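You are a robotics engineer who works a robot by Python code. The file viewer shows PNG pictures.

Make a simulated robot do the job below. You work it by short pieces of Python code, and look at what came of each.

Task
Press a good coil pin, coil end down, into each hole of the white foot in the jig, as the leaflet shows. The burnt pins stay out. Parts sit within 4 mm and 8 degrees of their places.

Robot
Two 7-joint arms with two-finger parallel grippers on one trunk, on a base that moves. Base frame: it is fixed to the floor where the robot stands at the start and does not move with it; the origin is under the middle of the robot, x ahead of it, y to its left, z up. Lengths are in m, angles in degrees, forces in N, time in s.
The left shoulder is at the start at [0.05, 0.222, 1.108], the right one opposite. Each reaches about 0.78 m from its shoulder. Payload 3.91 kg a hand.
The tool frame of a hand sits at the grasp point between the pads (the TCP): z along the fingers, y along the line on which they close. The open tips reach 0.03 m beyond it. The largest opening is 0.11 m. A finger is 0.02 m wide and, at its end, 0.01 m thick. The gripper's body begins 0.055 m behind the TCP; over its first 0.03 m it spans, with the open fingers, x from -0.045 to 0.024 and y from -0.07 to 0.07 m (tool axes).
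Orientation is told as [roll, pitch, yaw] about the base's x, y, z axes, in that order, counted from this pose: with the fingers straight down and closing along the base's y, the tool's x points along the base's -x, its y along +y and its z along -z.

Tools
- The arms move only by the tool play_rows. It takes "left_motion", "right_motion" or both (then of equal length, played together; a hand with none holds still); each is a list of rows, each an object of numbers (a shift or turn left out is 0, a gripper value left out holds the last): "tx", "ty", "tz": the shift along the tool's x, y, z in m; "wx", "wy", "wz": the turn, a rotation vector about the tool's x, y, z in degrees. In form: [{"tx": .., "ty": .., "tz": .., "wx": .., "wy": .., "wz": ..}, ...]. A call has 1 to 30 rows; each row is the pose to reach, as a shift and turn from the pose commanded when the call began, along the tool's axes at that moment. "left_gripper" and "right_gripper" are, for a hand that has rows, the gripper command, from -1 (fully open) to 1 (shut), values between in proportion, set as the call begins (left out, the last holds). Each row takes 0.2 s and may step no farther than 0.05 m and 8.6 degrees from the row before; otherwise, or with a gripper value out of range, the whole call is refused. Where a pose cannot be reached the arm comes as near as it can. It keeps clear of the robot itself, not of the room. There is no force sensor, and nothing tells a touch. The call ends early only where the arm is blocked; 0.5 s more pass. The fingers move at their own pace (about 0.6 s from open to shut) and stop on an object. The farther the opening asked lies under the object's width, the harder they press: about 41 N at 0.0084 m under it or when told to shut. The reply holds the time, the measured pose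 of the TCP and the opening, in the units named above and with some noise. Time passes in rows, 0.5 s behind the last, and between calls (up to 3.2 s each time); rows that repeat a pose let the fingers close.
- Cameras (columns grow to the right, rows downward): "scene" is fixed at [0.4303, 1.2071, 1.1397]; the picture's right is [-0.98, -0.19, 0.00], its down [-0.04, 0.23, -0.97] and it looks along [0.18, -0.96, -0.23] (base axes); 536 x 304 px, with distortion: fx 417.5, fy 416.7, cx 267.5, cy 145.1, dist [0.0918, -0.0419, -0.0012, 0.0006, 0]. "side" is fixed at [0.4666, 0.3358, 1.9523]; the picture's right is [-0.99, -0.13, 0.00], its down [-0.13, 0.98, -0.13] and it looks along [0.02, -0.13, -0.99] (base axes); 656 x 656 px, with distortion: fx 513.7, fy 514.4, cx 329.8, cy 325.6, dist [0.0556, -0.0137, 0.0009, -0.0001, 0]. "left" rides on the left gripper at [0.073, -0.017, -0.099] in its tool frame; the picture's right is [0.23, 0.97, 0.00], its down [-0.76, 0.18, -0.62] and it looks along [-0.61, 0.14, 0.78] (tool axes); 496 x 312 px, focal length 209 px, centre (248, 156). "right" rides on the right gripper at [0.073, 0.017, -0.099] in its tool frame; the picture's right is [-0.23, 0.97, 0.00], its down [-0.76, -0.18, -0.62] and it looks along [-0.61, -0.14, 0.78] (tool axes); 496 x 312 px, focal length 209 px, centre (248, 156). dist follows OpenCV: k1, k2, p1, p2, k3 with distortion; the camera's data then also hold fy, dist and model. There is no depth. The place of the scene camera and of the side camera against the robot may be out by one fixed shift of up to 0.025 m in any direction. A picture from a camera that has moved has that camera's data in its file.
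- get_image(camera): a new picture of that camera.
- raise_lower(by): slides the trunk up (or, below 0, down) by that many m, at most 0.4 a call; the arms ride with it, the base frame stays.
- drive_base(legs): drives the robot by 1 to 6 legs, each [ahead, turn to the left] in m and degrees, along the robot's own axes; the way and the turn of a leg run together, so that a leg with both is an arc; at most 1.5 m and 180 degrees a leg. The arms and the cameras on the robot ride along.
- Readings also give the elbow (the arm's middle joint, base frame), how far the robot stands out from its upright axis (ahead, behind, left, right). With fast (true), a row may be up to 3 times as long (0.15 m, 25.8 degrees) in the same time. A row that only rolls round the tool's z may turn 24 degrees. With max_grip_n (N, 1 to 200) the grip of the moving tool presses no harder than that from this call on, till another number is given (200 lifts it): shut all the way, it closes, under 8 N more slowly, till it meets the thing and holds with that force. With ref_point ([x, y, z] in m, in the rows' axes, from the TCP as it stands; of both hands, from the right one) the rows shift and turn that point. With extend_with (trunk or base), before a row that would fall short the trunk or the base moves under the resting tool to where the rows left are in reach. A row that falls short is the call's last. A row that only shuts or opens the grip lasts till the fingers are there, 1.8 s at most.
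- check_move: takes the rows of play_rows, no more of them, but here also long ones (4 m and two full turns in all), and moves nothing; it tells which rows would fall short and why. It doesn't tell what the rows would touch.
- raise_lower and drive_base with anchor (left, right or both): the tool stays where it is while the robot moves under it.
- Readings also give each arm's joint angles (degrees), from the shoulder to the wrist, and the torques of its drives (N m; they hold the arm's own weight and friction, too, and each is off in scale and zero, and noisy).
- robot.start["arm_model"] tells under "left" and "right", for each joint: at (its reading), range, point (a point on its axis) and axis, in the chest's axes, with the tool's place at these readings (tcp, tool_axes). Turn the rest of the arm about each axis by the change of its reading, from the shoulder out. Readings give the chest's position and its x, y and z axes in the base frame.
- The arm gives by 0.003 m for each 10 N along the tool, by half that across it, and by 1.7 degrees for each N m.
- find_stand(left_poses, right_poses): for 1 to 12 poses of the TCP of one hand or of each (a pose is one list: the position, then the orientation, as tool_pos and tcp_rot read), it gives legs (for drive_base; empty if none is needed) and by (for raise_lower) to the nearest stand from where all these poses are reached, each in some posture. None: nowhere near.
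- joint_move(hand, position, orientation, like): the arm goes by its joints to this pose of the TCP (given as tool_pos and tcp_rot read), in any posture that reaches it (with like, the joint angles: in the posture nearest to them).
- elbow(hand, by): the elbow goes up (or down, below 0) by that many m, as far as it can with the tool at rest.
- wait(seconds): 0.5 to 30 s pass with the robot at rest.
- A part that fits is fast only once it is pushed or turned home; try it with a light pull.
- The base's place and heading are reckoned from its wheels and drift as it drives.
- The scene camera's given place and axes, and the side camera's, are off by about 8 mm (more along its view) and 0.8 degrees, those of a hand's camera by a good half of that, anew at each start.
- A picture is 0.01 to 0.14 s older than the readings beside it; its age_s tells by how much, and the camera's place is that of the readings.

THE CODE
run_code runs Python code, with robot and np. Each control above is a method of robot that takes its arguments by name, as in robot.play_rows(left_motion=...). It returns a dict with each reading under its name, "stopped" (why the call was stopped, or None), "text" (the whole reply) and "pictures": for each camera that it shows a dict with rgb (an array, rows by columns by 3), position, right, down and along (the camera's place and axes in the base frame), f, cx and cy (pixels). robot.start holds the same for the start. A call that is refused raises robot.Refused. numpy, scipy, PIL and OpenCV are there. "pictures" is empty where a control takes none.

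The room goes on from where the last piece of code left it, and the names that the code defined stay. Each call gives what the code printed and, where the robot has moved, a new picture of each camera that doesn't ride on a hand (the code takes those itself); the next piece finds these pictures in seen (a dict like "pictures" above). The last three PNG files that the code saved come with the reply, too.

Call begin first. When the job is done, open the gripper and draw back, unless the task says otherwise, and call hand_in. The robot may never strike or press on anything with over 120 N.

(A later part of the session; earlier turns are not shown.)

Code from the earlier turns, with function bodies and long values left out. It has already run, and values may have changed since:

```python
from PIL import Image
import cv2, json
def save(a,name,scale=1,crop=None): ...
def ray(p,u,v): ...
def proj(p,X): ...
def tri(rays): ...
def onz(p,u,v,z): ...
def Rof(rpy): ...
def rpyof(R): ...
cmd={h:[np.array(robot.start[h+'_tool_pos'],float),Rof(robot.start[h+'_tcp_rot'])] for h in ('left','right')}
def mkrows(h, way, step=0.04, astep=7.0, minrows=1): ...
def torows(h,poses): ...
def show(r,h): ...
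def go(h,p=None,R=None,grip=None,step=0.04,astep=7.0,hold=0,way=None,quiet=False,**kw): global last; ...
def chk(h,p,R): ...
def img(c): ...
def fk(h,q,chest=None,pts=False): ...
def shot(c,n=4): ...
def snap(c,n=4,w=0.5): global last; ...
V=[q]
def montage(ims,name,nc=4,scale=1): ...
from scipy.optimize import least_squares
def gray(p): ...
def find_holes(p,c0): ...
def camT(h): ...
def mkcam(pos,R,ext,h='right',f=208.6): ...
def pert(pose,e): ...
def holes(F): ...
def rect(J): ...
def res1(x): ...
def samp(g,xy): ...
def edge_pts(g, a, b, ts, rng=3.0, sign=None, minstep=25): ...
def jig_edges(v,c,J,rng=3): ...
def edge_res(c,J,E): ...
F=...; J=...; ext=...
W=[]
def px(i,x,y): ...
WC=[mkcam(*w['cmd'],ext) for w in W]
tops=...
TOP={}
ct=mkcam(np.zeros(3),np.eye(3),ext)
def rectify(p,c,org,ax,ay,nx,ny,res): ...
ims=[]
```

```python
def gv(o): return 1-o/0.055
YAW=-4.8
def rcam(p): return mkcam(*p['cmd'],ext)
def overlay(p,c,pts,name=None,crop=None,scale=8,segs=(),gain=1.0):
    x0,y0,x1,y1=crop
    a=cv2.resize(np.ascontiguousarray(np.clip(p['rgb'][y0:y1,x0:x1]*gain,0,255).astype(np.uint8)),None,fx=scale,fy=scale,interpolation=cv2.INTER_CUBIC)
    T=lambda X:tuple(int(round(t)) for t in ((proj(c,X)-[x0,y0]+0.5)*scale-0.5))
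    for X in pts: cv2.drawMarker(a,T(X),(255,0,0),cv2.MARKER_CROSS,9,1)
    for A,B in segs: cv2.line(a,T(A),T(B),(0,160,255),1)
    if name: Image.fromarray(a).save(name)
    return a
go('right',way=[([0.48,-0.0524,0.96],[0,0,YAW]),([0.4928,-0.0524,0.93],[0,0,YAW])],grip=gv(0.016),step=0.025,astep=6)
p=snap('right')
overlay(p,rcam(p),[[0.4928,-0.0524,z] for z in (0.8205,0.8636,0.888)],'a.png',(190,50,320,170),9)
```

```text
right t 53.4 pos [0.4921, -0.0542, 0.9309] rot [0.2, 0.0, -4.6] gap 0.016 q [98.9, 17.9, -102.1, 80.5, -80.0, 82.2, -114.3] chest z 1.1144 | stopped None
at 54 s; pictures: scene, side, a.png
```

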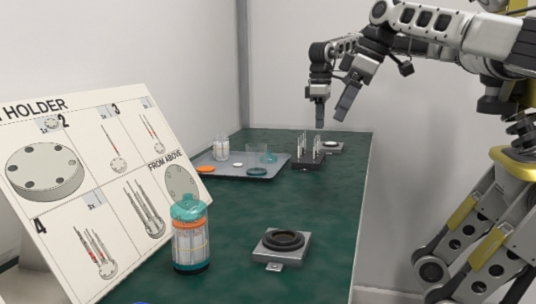

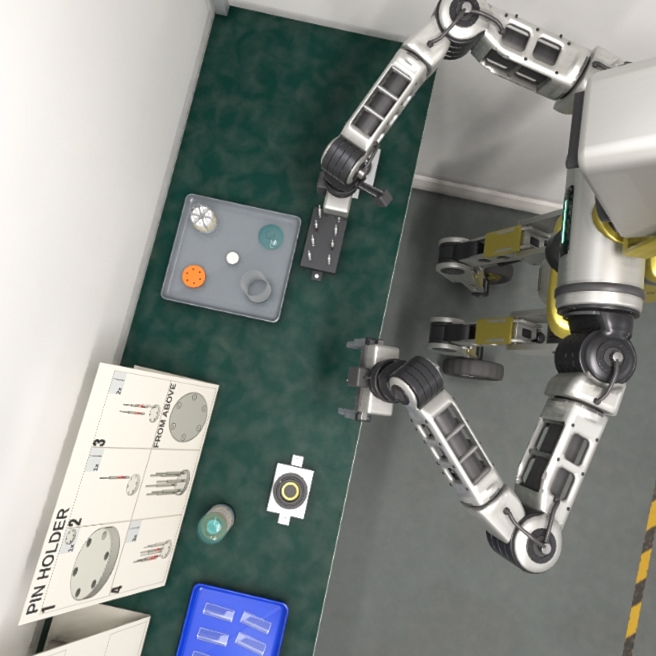

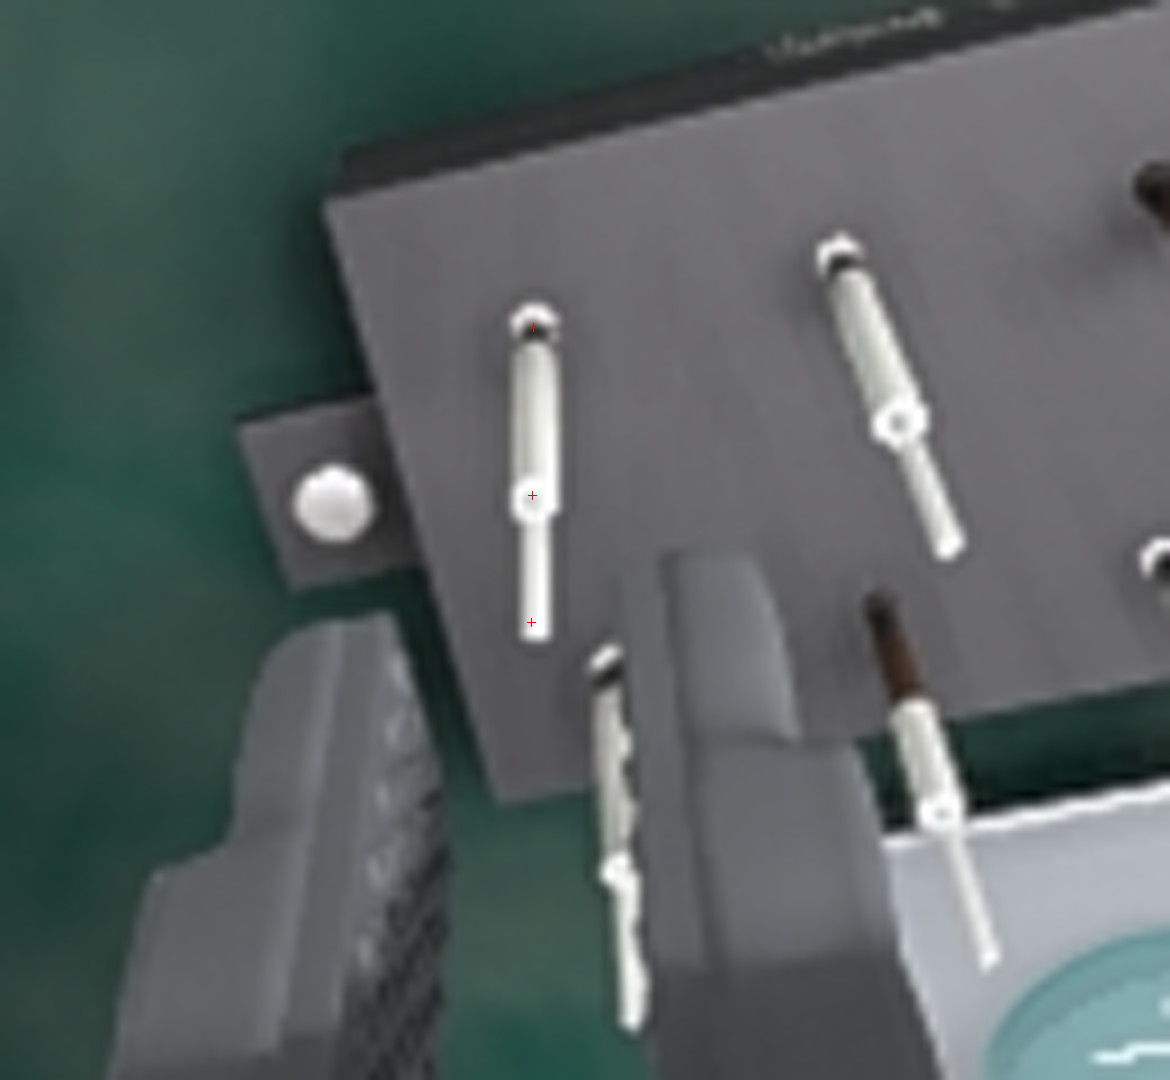

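```python
go('right',[0.4928,-0.0521,0.8975],step=0.01)
p=snap('right'); pre=p
c=rcam(p); pos,R=p['cmd']
overlay(p,c,[[0.4928,-0.0521,z] for z in (0.8205,0.8636,0.888)]+[pos+R@np.array([0.01,y,0.0295]) for y in(-0.008,0.008)],'a.png',(190,60,320,180),9)
```

```text
right t 55.2 pos [0.4921, -0.0534, 0.8966] rot [0.3, -0.1, -4.6] gap 0.016 q [96.3, 17.2, -105.6, 80.1, -81.6, 77.4, -114.1] chest z 1.1194 | stopped None
at 56 s; pictures: scene, side, a.png
```

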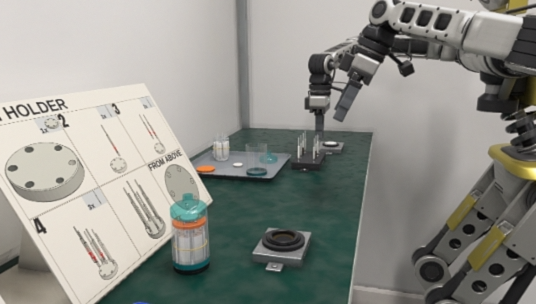

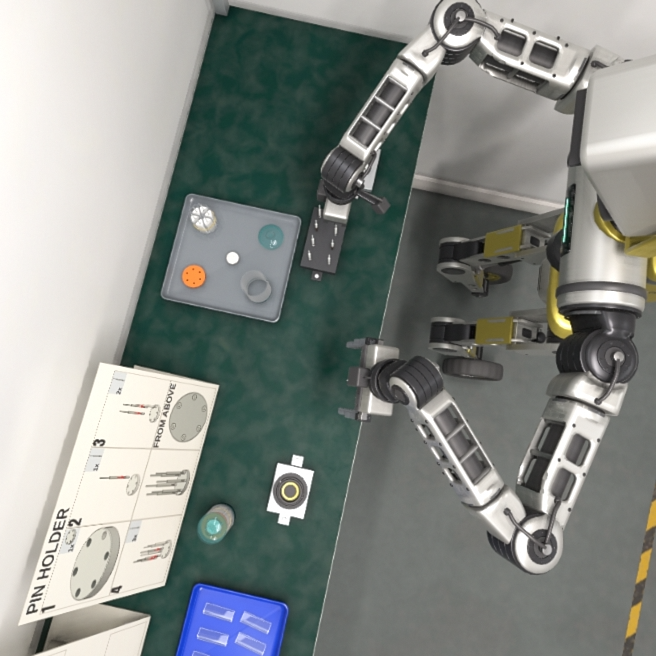

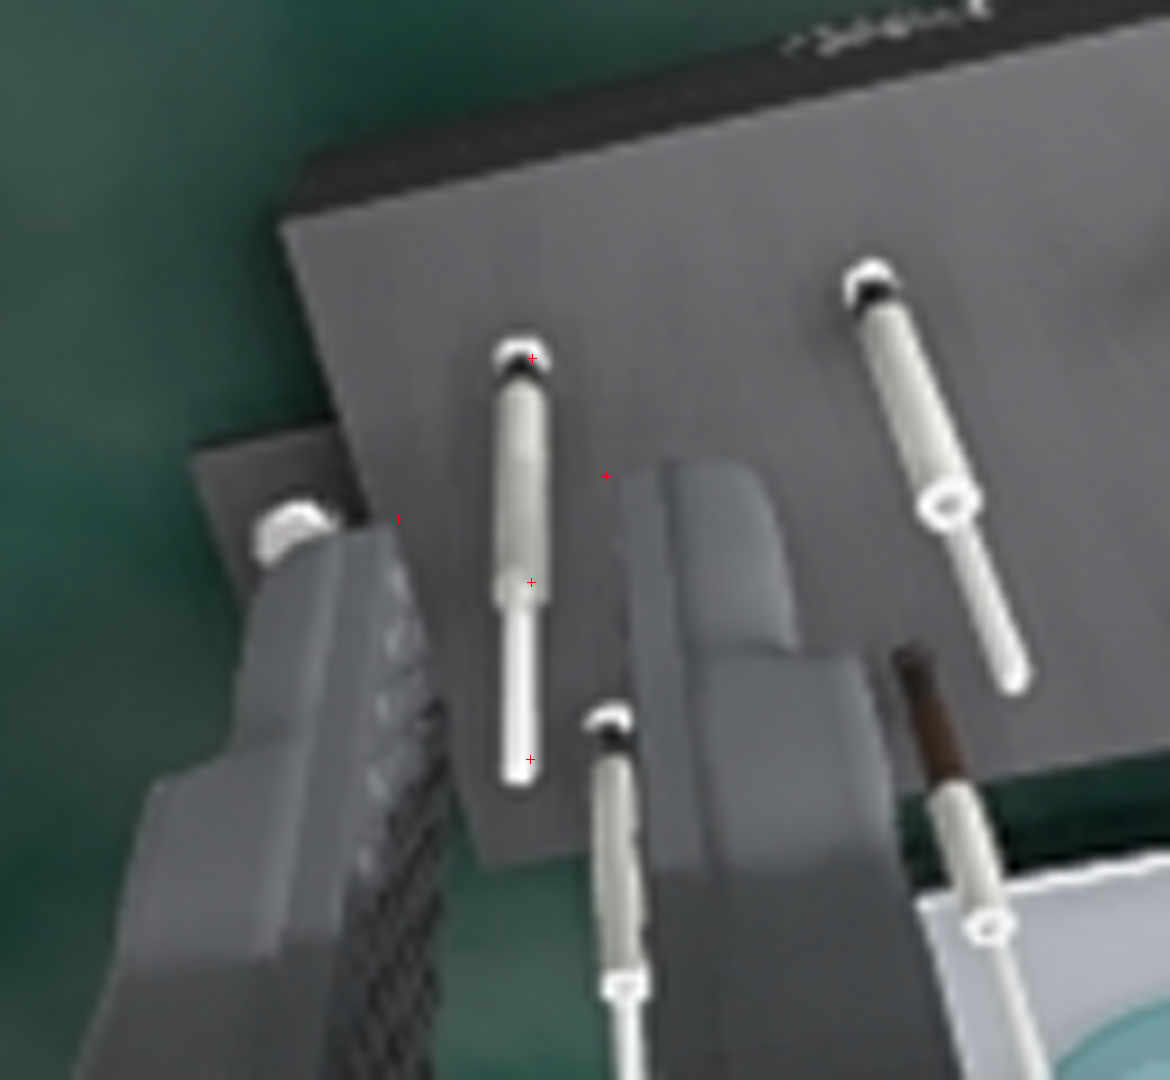

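```python
def pin_y(p,zs,x=0.0,y0=0.0,half=0.0042,c=None):
    # lateral centre (tool y) of the bright pin at tool heights zs, taking it to stand at tool x
    g=gray(p); out=[]
    for z in zs:
        yy=y0
        for it in range(2):
            ys=yy+np.linspace(-half,half,85)
            X=np.stack([np.full(85,x),ys,np.full(85,z)],1); uv0=proj(ct,[x,yy,z]); uv=proj(ct,X)
            # sample across the pin's image direction
            d=proj(ct,[x,yy,z+0.001])-uv0; d/=np.linalg.norm(d); n=np.array([-d[1],d[0]])
            s=(uv-uv0)@n
            f=np.mean([samp(g,uv0+s[:,None]*n+k*d) for k in(-1,0,1)],0)
            bl,br=f[:8].mean(),f[-8:].mean(); top=f.max(); i=np.argmax(f)
            l=np.where(f>(bl+top)/2)[0]; r=np.where(f>(br+top)/2)[0]
            if len(l)==0 or len(r)==0 or l[0]==0 or r[-1]==84: yl=yr=np.nan;break
            i=l[0]; yl=np.interp((bl+top)/2,f[i-1:i+1],ys[i-1:i+1]); i=r[-1]; yr=np.interp((br+top)/2,f[i:i+2][::-1],ys[i:i+2][::-1])
            yy=(yl+yr)/2
        out.append((z*1000,(yl+yr)/2*1000,(yr-yl)*1000))
    return np.array(out)
print(pin_y(p,[0.015,0.02,0.025,0.04,0.045,0.05,0.055,0.06]))
go('right',cmd['right'][0]+[0,-0.0008,0])
p=snap('right'); print(pin_y(p,[0.015,0.02,0.025,0.04,0.045,0.05,0.055,0.06]))
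```

```text
[[15.     -0.792   2.3058]
 [20.     -0.8638  2.188 ]
 [25.     -0.8999  2.2181]
 [40.     -0.8134  4.3103]
 [45.     -0.8606  4.2554]
 [50.     -0.8427  4.0988]
 [55.     -0.7039  3.9652]
 [60.     -0.672   3.6491]]
right t 56.2 pos [0.492, -0.0542, 0.8981] rot [0.2, -0.2, -4.7] gap 0.016 q [96.3, 17.3, -105.5, 80.1, -81.7, 77.5, -114.2] chest z 1.1194 | stopped None
[[15.      0.461   2.2204]
 [20.      0.4051  2.1509]
 [25.      0.3917  2.161 ]
 [40.      0.3419  4.174 ]
 [45.      0.3427  4.1987]
 [50.      0.4021  4.0544]
 [55.      0.4136  3.9903]
 [60.      0.4913  3.9097]]
at 57 s; pictures: scene, side
```

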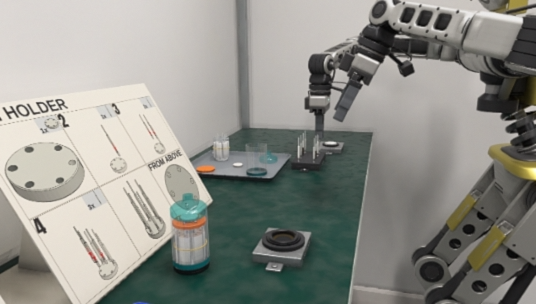

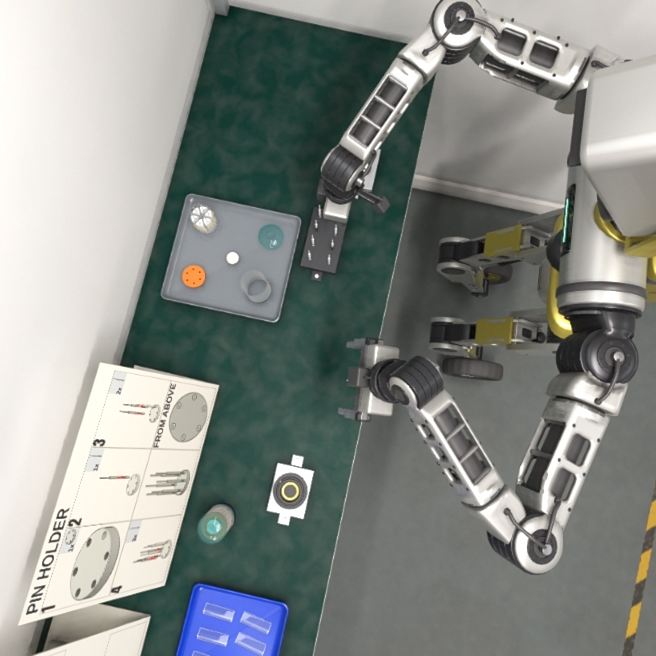

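```python
ZS=[0.015,0.02,0.025,0.04,0.045,0.05,0.055,0.06]
go('right',cmd['right'][0]+[0,0.0003,0])
p=snap('right'); print(pin_y(p,ZS)[:,1]); pre=p
go('right',grip=gv(0.007),hold=1)
go('right',grip=1,hold=2)
p=snap('right'); post=p; print(pin_y(p,ZS)[:,1])
montage([overlay(a,ct,[[0,0,z] for z in (0.0095,0.034,0.077)],None,(210,70,290,170),8) for a in (pre,post)],'a.png',2)
```

```text
right t 56.9 pos [0.4921, -0.0543, 0.8981] rot [0.2, -0.2, -4.7] gap 0.016 q [96.3, 17.3, -105.5, 80.1, -81.7, 77.5, -114.2] chest z 1.1194 | stopped None
[0.4231 0.4028 0.3697 0.2784 0.3153 0.3548 0.3733 0.4507]
right t 58.2 pos [0.4919, -0.0537, 0.8981] rot [0.2, -0.2, -4.7] gap 0.008 q [96.2, 17.2, -105.5, 80.0, -81.7, 77.5, -114.1] chest z 1.1194 | stopped None
right t 59.2 pos [0.4919, -0.0537, 0.8981] rot [0.2, -0.1, -4.7] gap 0.0005 q [96.2, 17.2, -105.5, 80.0, -81.7, 77.5, -114.1] chest z 1.1194 | stopped None
[    nan     nan     nan -1.9178 -1.9436 -0.0823  0.2275  0.2415]
at 60 s; pictures: scene, side, a.png
```

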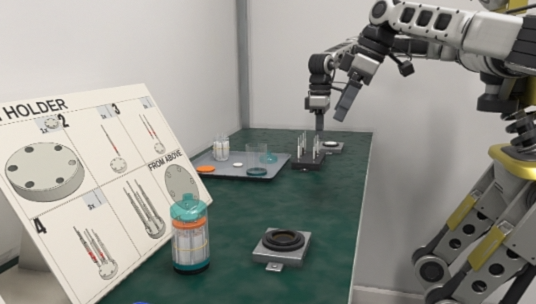

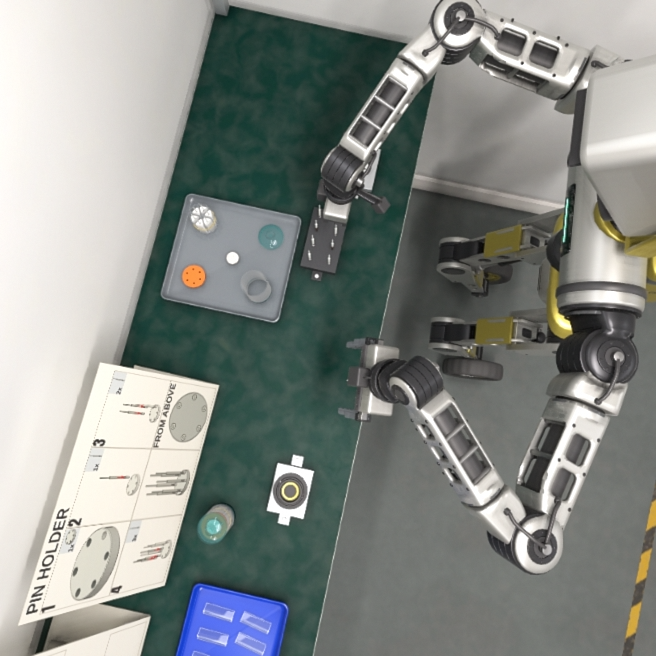

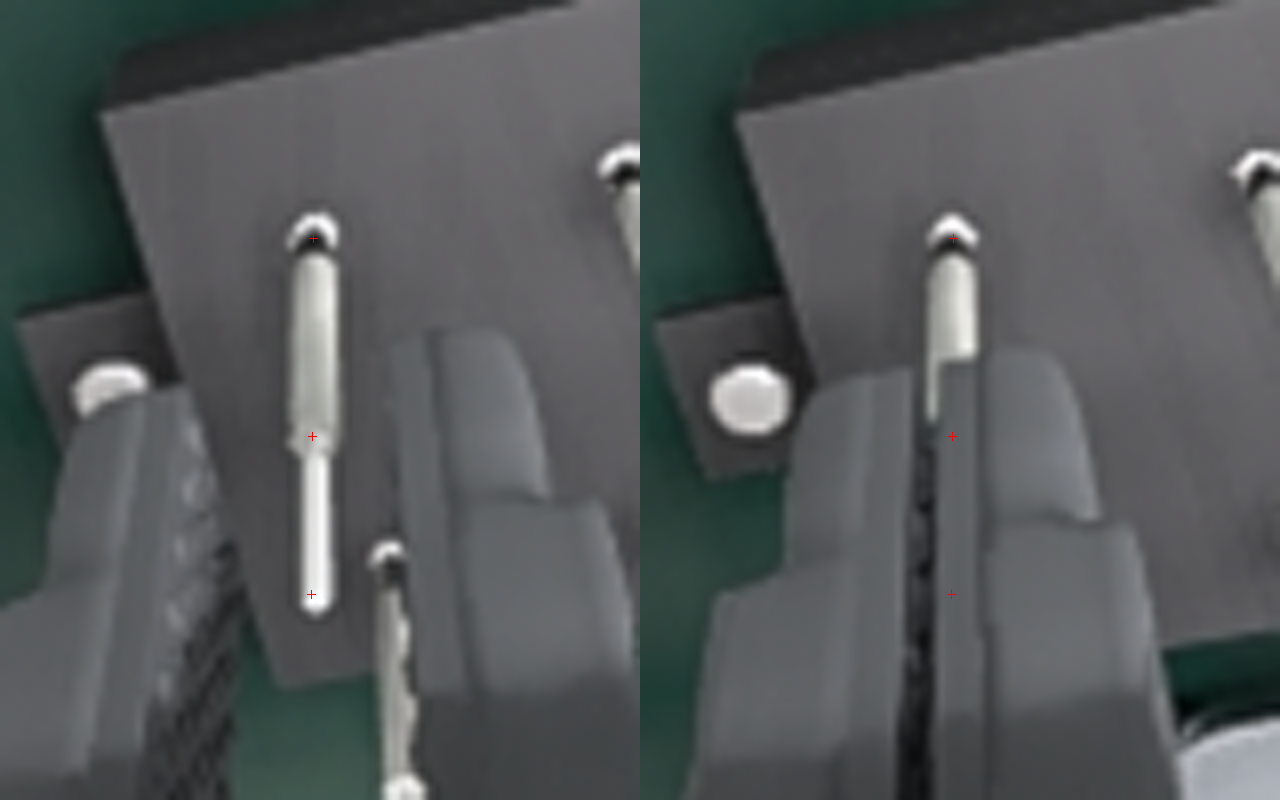

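```python
p0=cmd['right'][0].copy()
go('right',p0+[0,0,0.015],step=0.003)
pa=snap('right')
go('right',p0+[0,0,0.05],step=0.01)
p=snap('right'); print(pin_y(p,[0.055,0.06,0.063]))
montage([overlay(a,ct,[[0,0,z] for z in (0.077,)],None,(220,70,280,130),10) for a in (post,pa,p)],'a.png',3)
```

```text
right t 61.0 pos [0.4937, -0.0546, 0.9117] rot [0.2, -0.2, -4.7] gap 0.0005 q [97.6, 17.4, -104.6, 80.1, -80.6, 79.0, -114.3] chest z 1.1194 | stopped None
right t 62.7 pos [0.4923, -0.0543, 0.9473] rot [0.2, -0.2, -4.7] gap 0.0005 q [100.7, 17.7, -102.5, 80.1, -78.4, 82.6, -114.7] chest z 1.1194 | stopped None
[[55.      0.1158  4.4226]
 [60.      0.0406  4.5745]
 [63.      0.033   4.5773]]
at 63 s; pictures: scene, side, a.png
```

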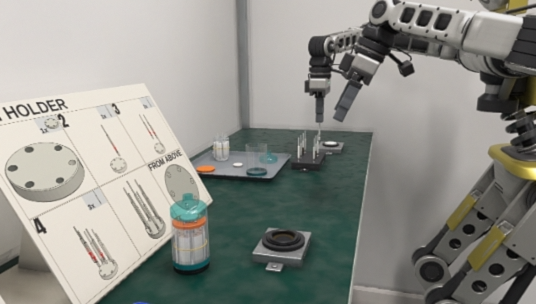

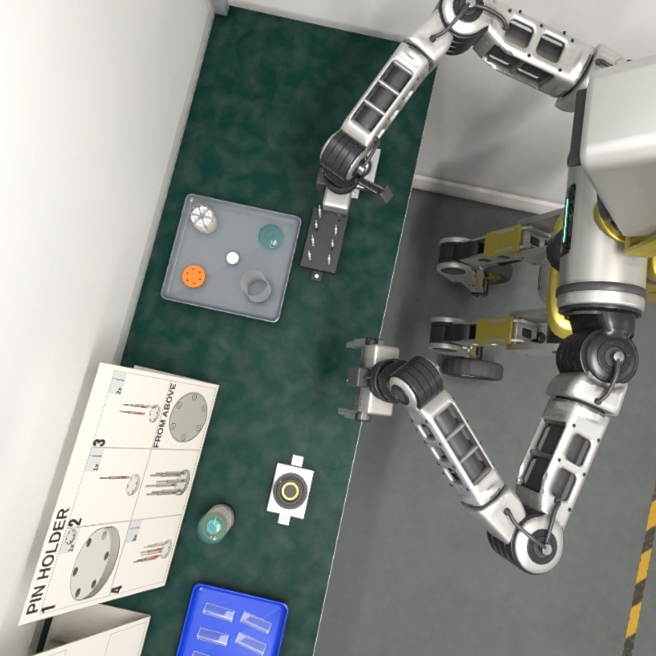

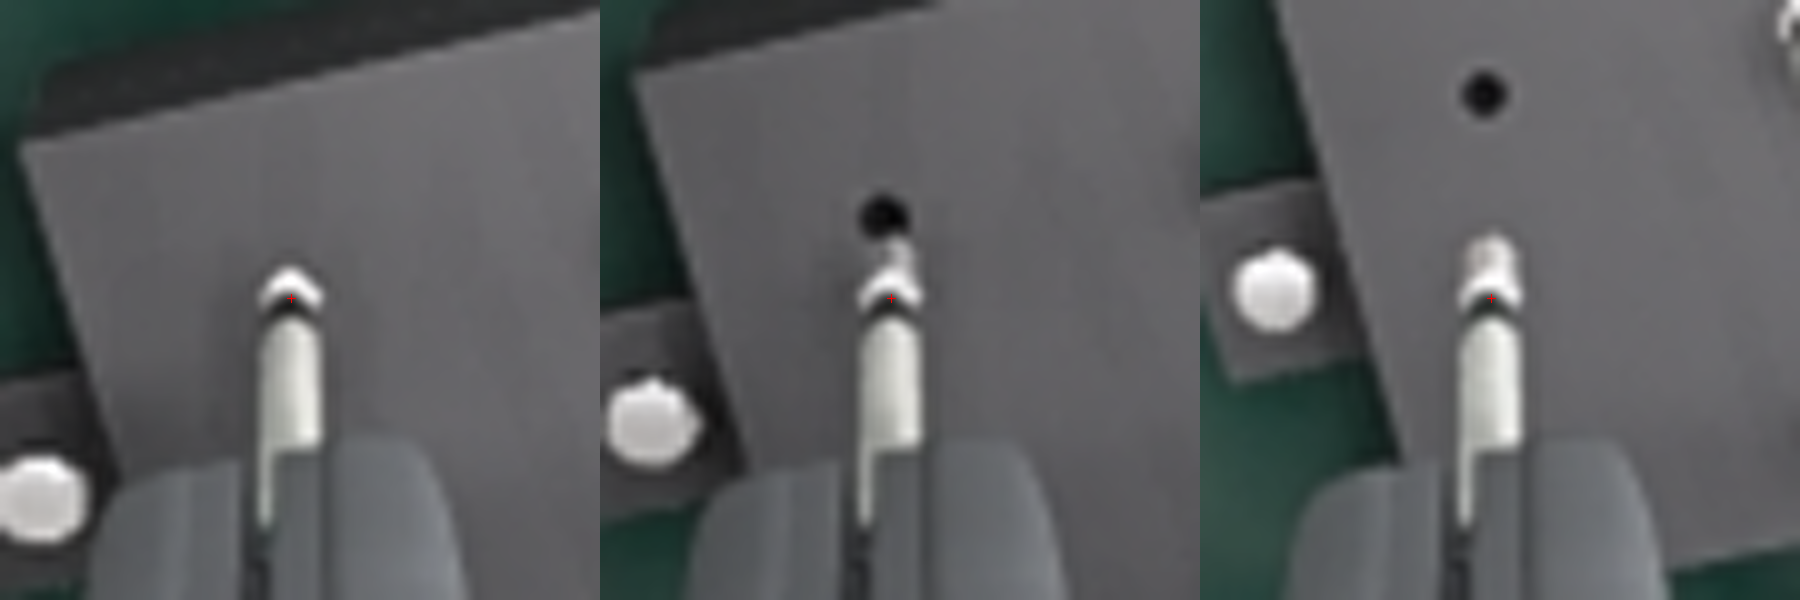

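```python
HO=holes(F); print(HO)
go('right',way=[([0.485,-0.10,0.955],[0,0,YAW]),([HO[0,0],HO[0,1],0.94],[0,0,YAW])],step=0.02)
def chkway(h,way):
    way=[(a,Rof(b) if np.shape(b)==(3,) else b) for a,b in way]
    r=robot.check_move(**{h+'_motion':torows(h,mkrows(h,way,0.05,8.5)[:30])}); print(r['text']); return r
for pz,pit,yaw in [(0.87,-45,-63),(0.875,-55,-63),(0.87,-45,-50)]:
    chkway('left',[([0.36,0.05,0.95],[0,pit,yaw]),([0.39,-0.06,0.89],[0,pit,yaw]),([0.41,-0.11,pz],[0,pit,yaw])])
```

```text
[[ 0.4765 -0.1827  0.8234]
 [ 0.4636 -0.1737  0.8234]
 [ 0.4493 -0.1804  0.8234]
 [ 0.448  -0.1961  0.8234]
 [ 0.4609 -0.2051  0.8234]
 [ 0.4752 -0.1984  0.8234]]
right t 65.3 pos [0.4782, -0.1835, 0.9392] rot [0.2, -0.2, -4.7] gap 0.0005 q [101.2, 40.0, -103.7, 94.0, -81.8, 82.8, -122.8] chest z 1.1194 | stopped None
every row is in reach
every row is in reach
every row is in reach
at 65 s; pictures: scene, side
```

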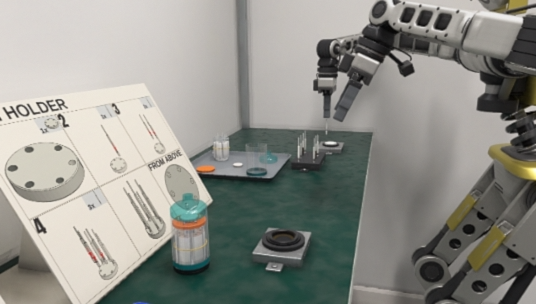

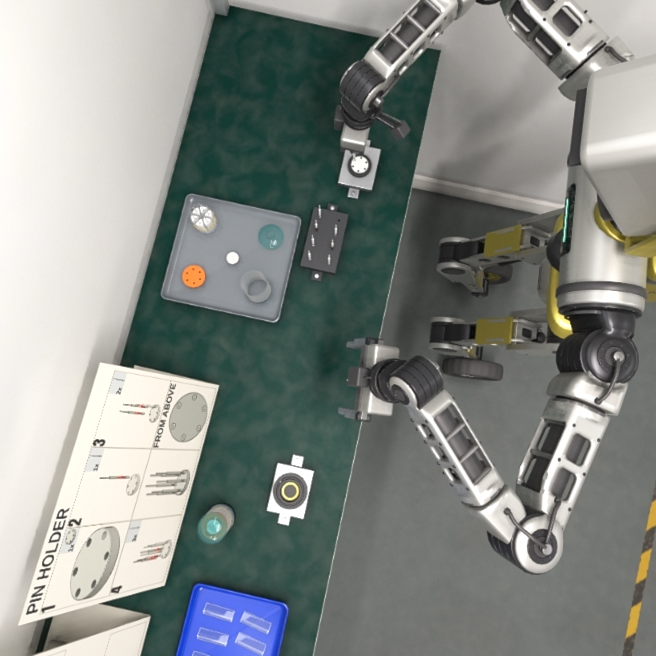

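```python
LR=[0,-45,-63]
go('left',way=[([0.36,0.05,0.97],LR),([0.385,-0.05,0.90],LR)],step=0.03,astep=6)
pl=snap('left'); save(pl,'a.png',3)
```

```text
left t 69.0 pos [0.3844, -0.0501, 0.8997] rot [0.1, -45.0, -63.0] gap 0.1101 q [73.4, 31.0, -90.4, 120.9, -131.4, 50.7, -144.0] chest z 1.1168 | stopped None
at 69 s; pictures: scene, side, a.png
```

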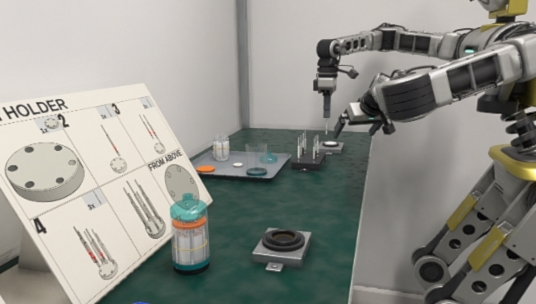

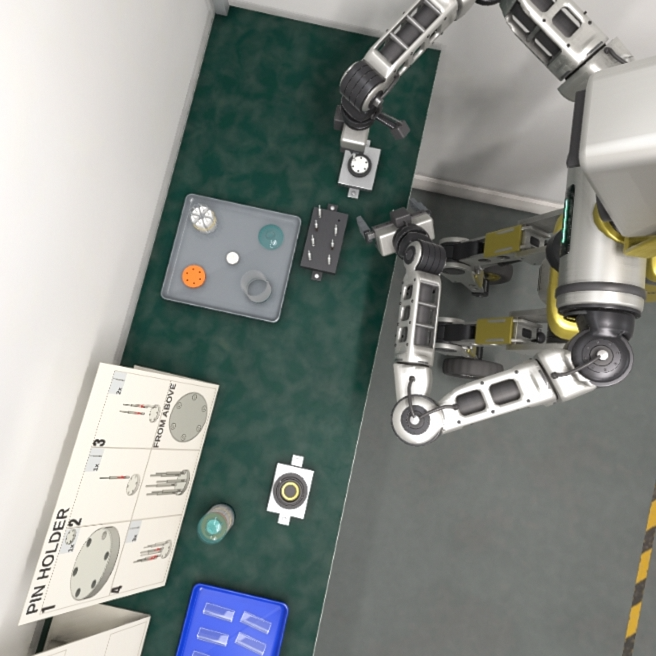

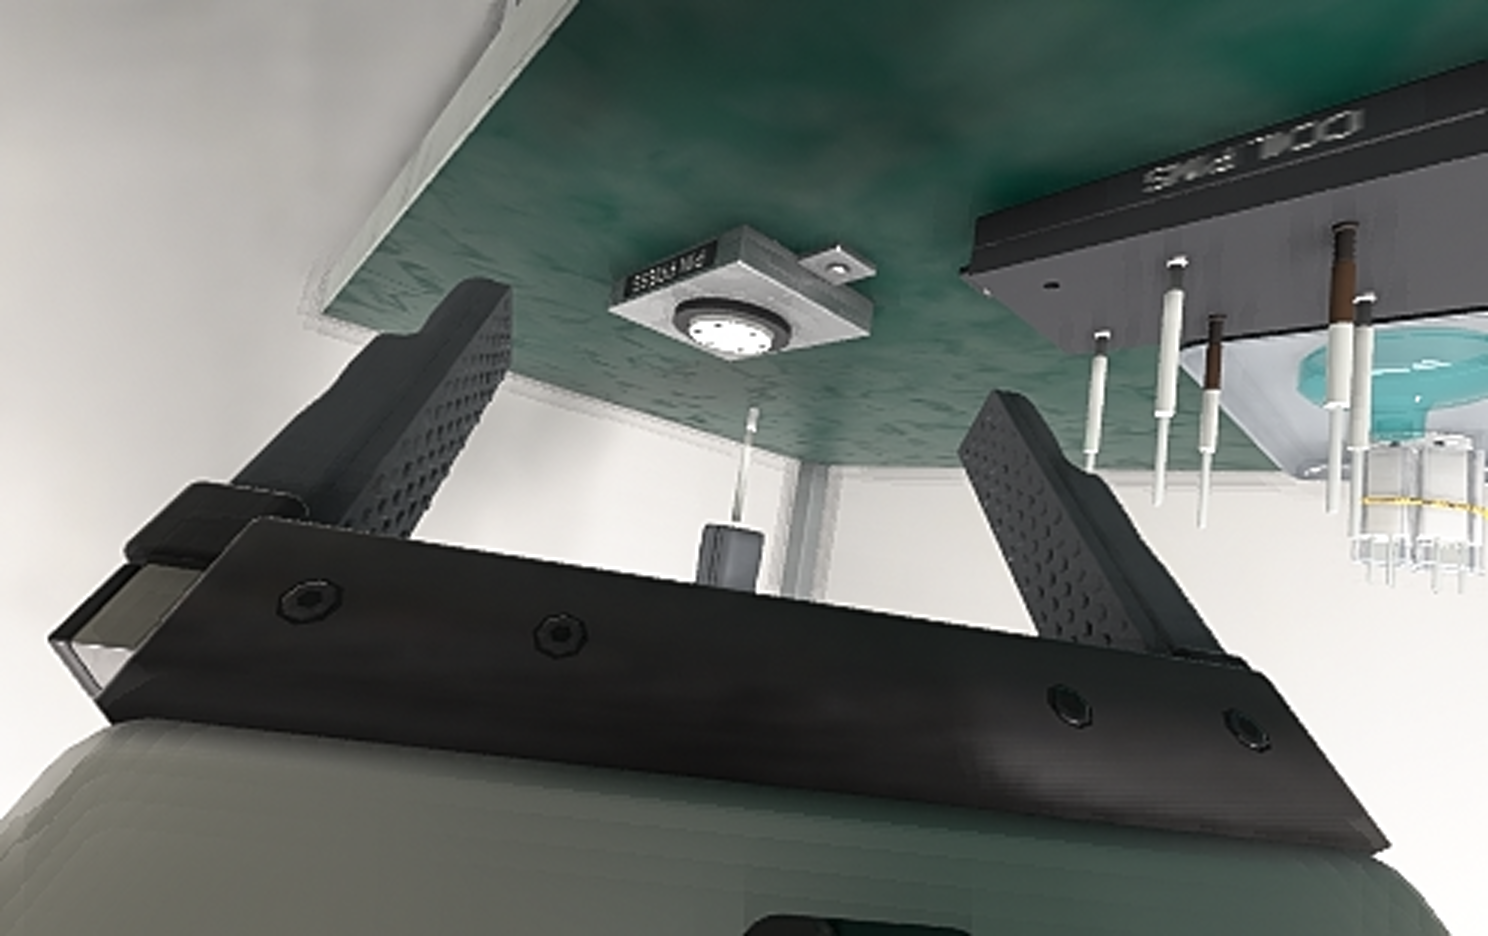

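```python
LV=np.array([0.41,-0.11,0.872])
go('left',LV,LR,step=0.015)
go('right',[HO[0,0],HO[0,1],0.92],step=0.008)
pl=snap('left',6); pr=snap('right',6,0)
save(pl,'a.png',8,(200,60,310,190)); save(pr,'b.png',9,(195,30,315,140))
```

```text
left t 70.9 pos [0.4089, -0.1085, 0.8727] rot [0.1, -45.0, -63.0] gap 0.1101 q [71.2, 18.5, -91.6, 106.5, -133.4, 48.5, -144.7] chest z 1.1168 | stopped None
right t 72.0 pos [0.4762, -0.1829, 0.9201] rot [0.2, -0.2, -4.8] gap 0.0005 q [99.3, 40.0, -104.4, 94.2, -83.5, 80.9, -122.5] chest z 1.1168 | stopped None
at 72 s; pictures: scene, side, a.png, b.png
```

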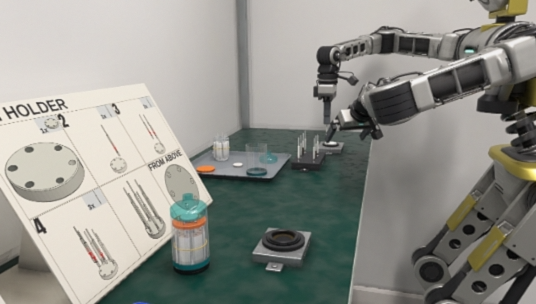

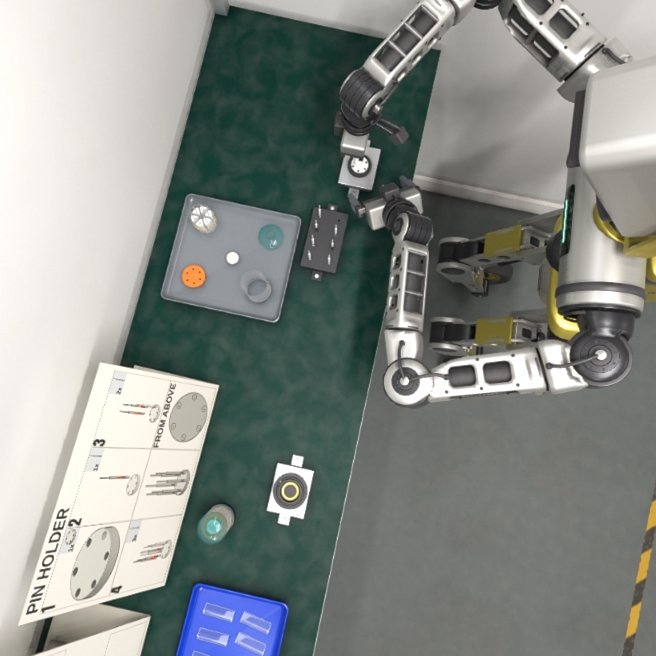

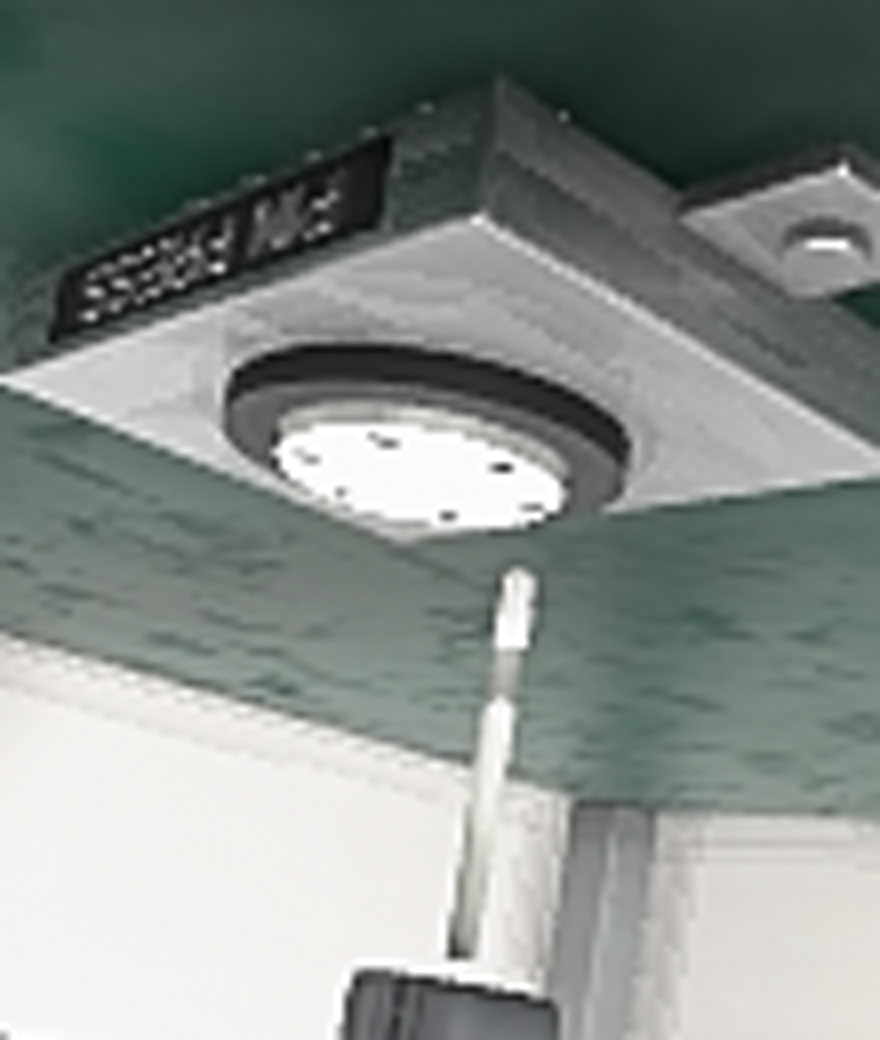

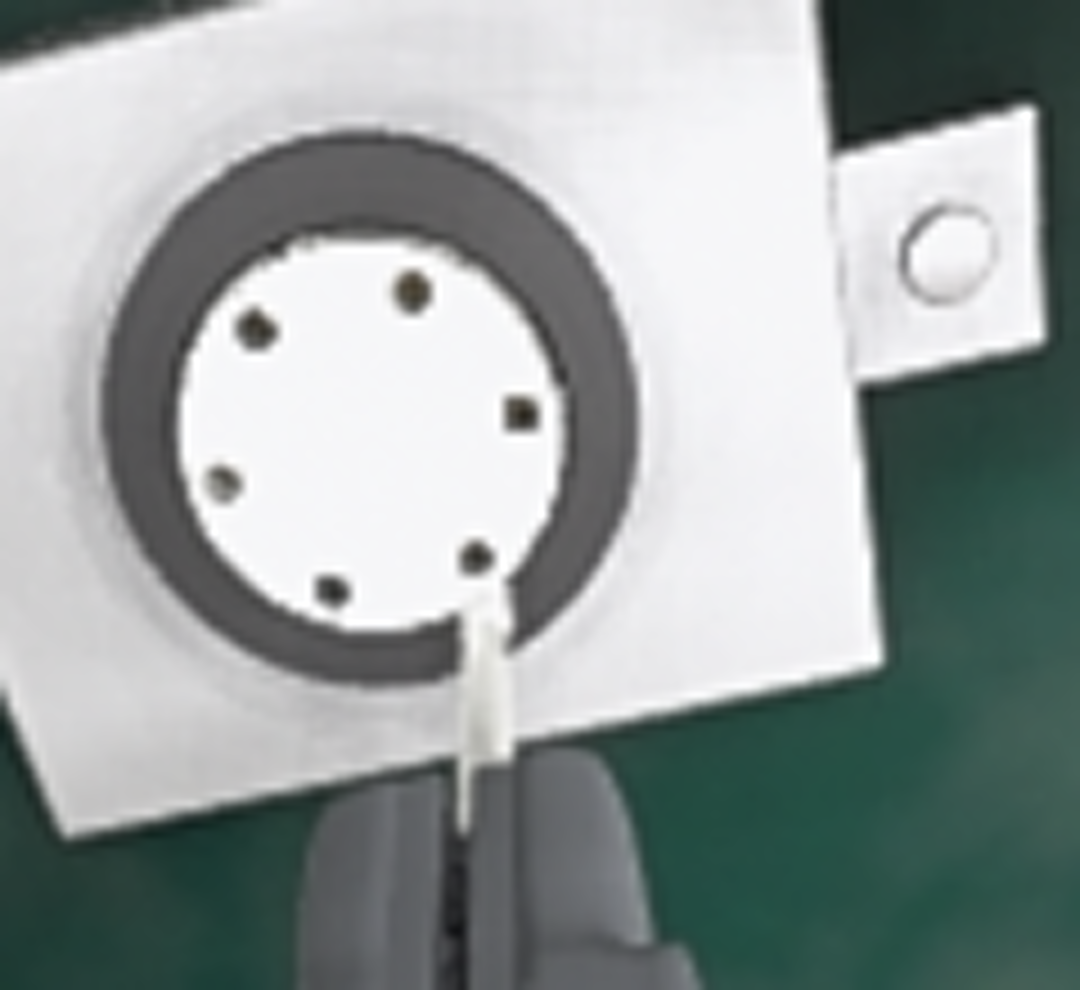

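```python
def hole_pts(p,c,idx,rad=0.0031,minamp=40):
    g=gray(p); out={}
    for i in idx:
        s=np.linspace(-rad,rad,25); xx,yy=np.meshgrid(s,s); m=xx**2+yy**2<=rad**2
        X=HO[i].copy()
        ok=True
        for it in range(3):
            XX=X+np.stack([xx,yy,0*xx],-1); f=samp(g,proj(c,XX)); bg=np.percentile(f[m],90)
            w=np.clip(bg-f-12,0,None)*m
            if w.max()<minamp: ok=False;break
            w=np.minimum(w,0.75*w.max()); X=X+np.array([(w*xx).sum(),(w*yy).sum(),0])/w.sum()
        if ok: out[i]=proj(c,X)
    return out
def locate(p,h,free,e0=None,sp=0.002,sr=0.003,verbose=False):
    ex=ext if h=='right' else extL
    e=np.zeros(6) if e0 is None else e0.copy()
    for it in range(3):
        c=mkcam(*pert(p['cmd'],e),ex,h); E=jig_edges(p,c,J,(4,2,1.5)[it]); hp=hole_pts(p,c,free) if it else {}
        def res(e):
            c=mkcam(*pert(p['cmd'],e),ex,h)
            a=np.array([proj(c,HO[i])-uv for i,uv in hp.items()]).ravel()
            return np.r_[a/(0.1 if h=='right' else 0.25),edge_res(c,J,E)/0.2,e[:3]/sp,e[3:]/sr]
        s=least_squares(res,e,x_scale=1e-3,loss='cauchy'); e=s.x
    c=mkcam(*pert(p['cmd'],e),ex,h); p['cam']=c; p['e']=e; p['pose']=pert(p['cmd'],e)
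    if verbose: print(h,'e',e[:3]*1000,np.degrees(e[3:]),'edge med',np.median(np.abs(edge_res(c,J,E))),[len(a) for a in E],'holes',{i:np.round(proj(c,HO[i])-uv,2).tolist() for i,uv in hp.items()})
    return c
extL=np.zeros(6)
cr=locate(pr,'right',range(6),sp=0.001,sr=0.002,verbose=True)
cl=locate(pl,'left',range(6),sp=0.004,sr=0.008,verbose=True)
RC=rect(J); segs=[(RC[k],RC[(k+1)%4]) for k in range(4)]
pos,R=pr['pose']; print(pos,rpyof(R))
axis=[pos+R@np.array([0,0,z]) for z in (0.0295,0.034,0.069,0.077,0.084)]
overlay(pl,cl,list(HO)+axis,'a.png',(195,60,315,190),9,segs)
overlay(pr,cr,list(HO)+axis,'b.png',(195,30,315,140),9,segs);
```

```text
right e [-0.165   1.2132 -0.8006] [ 0.1066 -0.0421  0.0856] edge med 0.05048184758626795 [12, 12, 12, 12] holes {0: [-0.05, 0.07], 1: [0.01, -0.03], 2: [0.01, -0.0], 3: [0.08, -0.01], 4: [-0.12, -0.02], 5: [-0.01, -0.04]}
left e [-2.1766 -0.8954 -0.3496] [-0.0384 -0.1577  0.5754] edge med 0.05348492172833684 [12, 12, 12, 12] holes {0: [-0.94, -0.39], 1: [-0.05, -0.15], 2: [-0.33, -0.27], 3: [-0.47, -0.26], 4: [0.44, 0.24], 5: [0.35, 0.16]}
[ 0.4764 -0.1815  0.9192] [ 0.1097 -0.0331 -4.7144]
at 72 s; pictures: a.png, b.png
```

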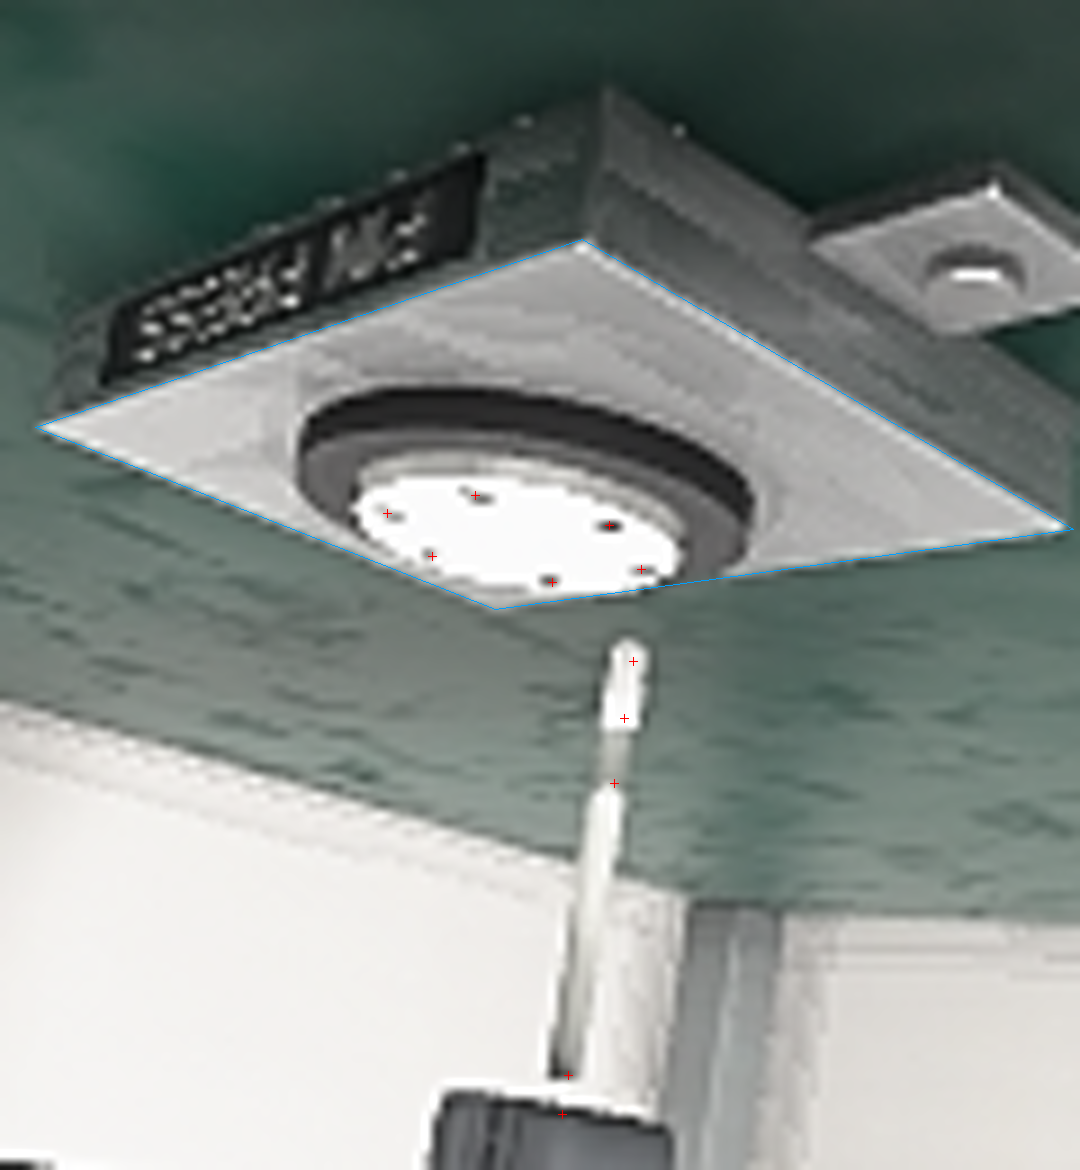

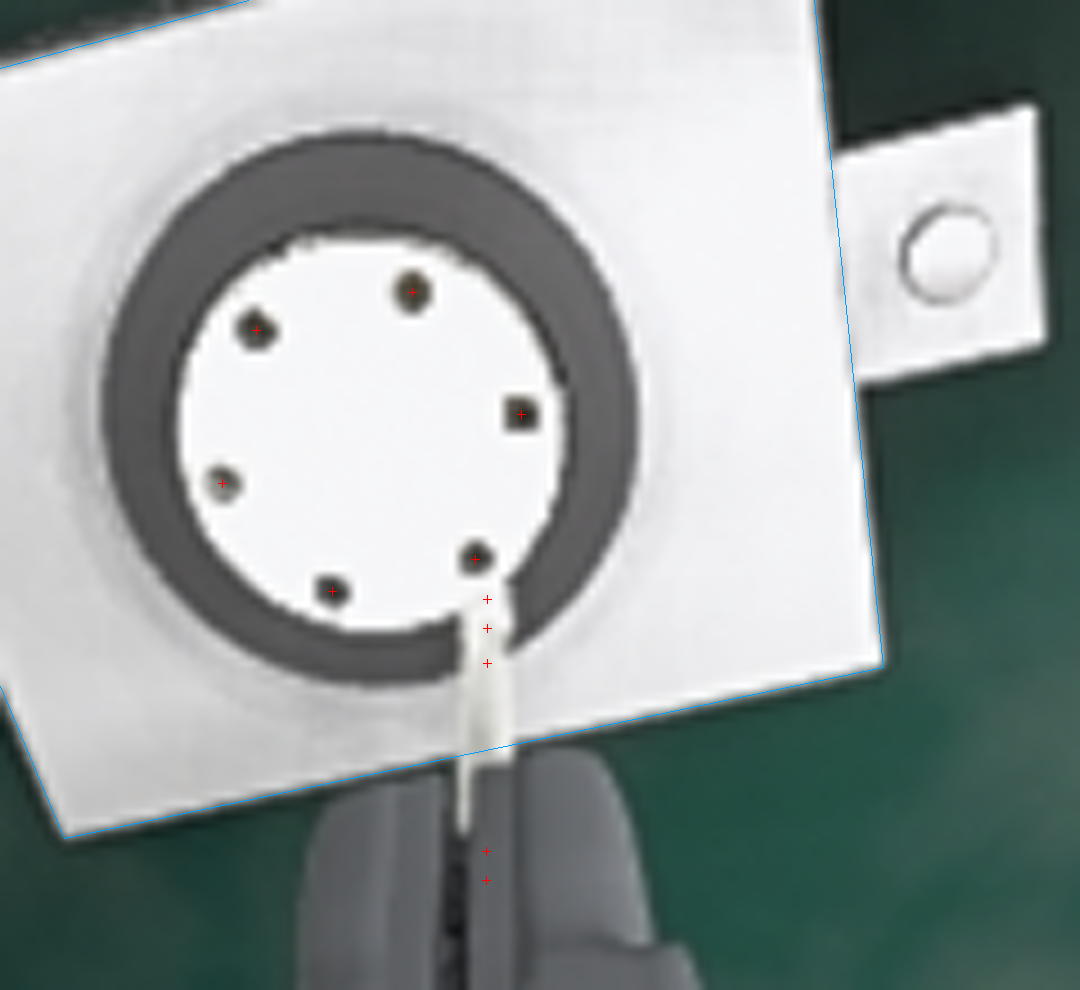

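```python
def side_axes(c,X):
    d=X-c['position']; d[2]=0; d/=np.linalg.norm(d); return np.array([-d[1],d[0],0]),d   # u: to the viewer's left, d: depth
def side_view(p,X,z0=0.812,z1=0.895,w=0.03,res=0.0001,grid=True):
    c=p['cam']; u,d=side_axes(c,X); org=np.array([X[0],X[1],z1])+u*w
    a=rectify(p,c,org,-u,[0,0,-1],int(2*w/res),int((z1-z0)/res),res).copy()
    if grid:
        for k in range(0,a.shape[0],12): cv2.line(a,(int(w/res),k),(int(w/res),k+3),(255,0,0),1)
        for z in np.arange(HO[0,2],z1,0.01):
            y=int((z1-z)/res); cv2.line(a,(0,y),(40,y),(255,0,0),1);cv2.line(a,(int(w/res)+40,y),(int(w/res)+60,y),(255,0,0),1)
    return a
def side_centre(p,X,zs,half=0.0045,ch=None):
    c=p['cam']; u,d=side_axes(c,X); g=gray(p) if ch is None else p['f32'][...,ch]; out=[]
    for z in zs:
        s=np.linspace(-half,half,91); f=np.mean([samp(g,proj(c,np.array([X[0],X[1],z+dz])+s[:,None]*u)) for dz in(-0.0007,0,0.0007)],0)
        bl,br=f[:8].mean(),f[-8:].mean(); top=f.max()
        l=np.where(f>(bl+top)/2)[0]; r=np.where(f>(br+top)/2)[0]
        if len(l)==0 or len(r)==0 or l[0]==0 or r[-1]==90: out.append((z,np.nan,np.nan));continue
        i=l[0]; a=np.interp((bl+top)/2,f[i-1:i+1],s[i-1:i+1]); i=r[-1]; b=np.interp((br+top)/2,f[i:i+2][::-1],s[i:i+2][::-1])
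        out.append((z,(a+b)/2*1000,(b-a)*1000))
    return np.array(out)
X=pos+R@np.array([0,0,0.08]); print(X,side_axes(cl,X))
print(side_centre(pl,X,np.arange(0.833,0.862,0.0015)))
Image.fromarray(side_view(pl,X,w=0.045)).save('a.png')
```

```text
[ 0.4764 -0.1814  0.8392] (array([0.7726, 0.6349, 0.    ]), array([ 0.6349, -0.7726,  0.    ]))
[[ 0.833  -0.6684  2.795 ]
 [ 0.8345 -0.6347  3.9497]
 [ 0.836  -0.5773  3.8409]
 [ 0.8375 -0.6511  3.7841]
 [ 0.839  -0.651   4.4235]
 [ 0.8405 -0.6694  4.317 ]
 [ 0.842  -0.5639  4.2435]
 [ 0.8435 -0.6893  3.8035]
 [ 0.845  -0.687   3.0626]
 [ 0.8465 -0.5937  3.047 ]
 [ 0.848  -0.5215  2.9202]
 [ 0.8495 -0.684   2.4227]
 [ 0.851  -0.5022  2.5486]
 [ 0.8525 -0.5325  3.6933]
 [ 0.854  -0.6052  3.8042]
 [ 0.8555 -0.4697  3.8061]
 [ 0.857  -0.4132  3.9074]
 [ 0.8585 -0.4857  3.8891]
 [ 0.86   -0.5833  3.6424]
 [ 0.8615 -0.0417  2.5886]]
at 72 s; pictures: a.png
```

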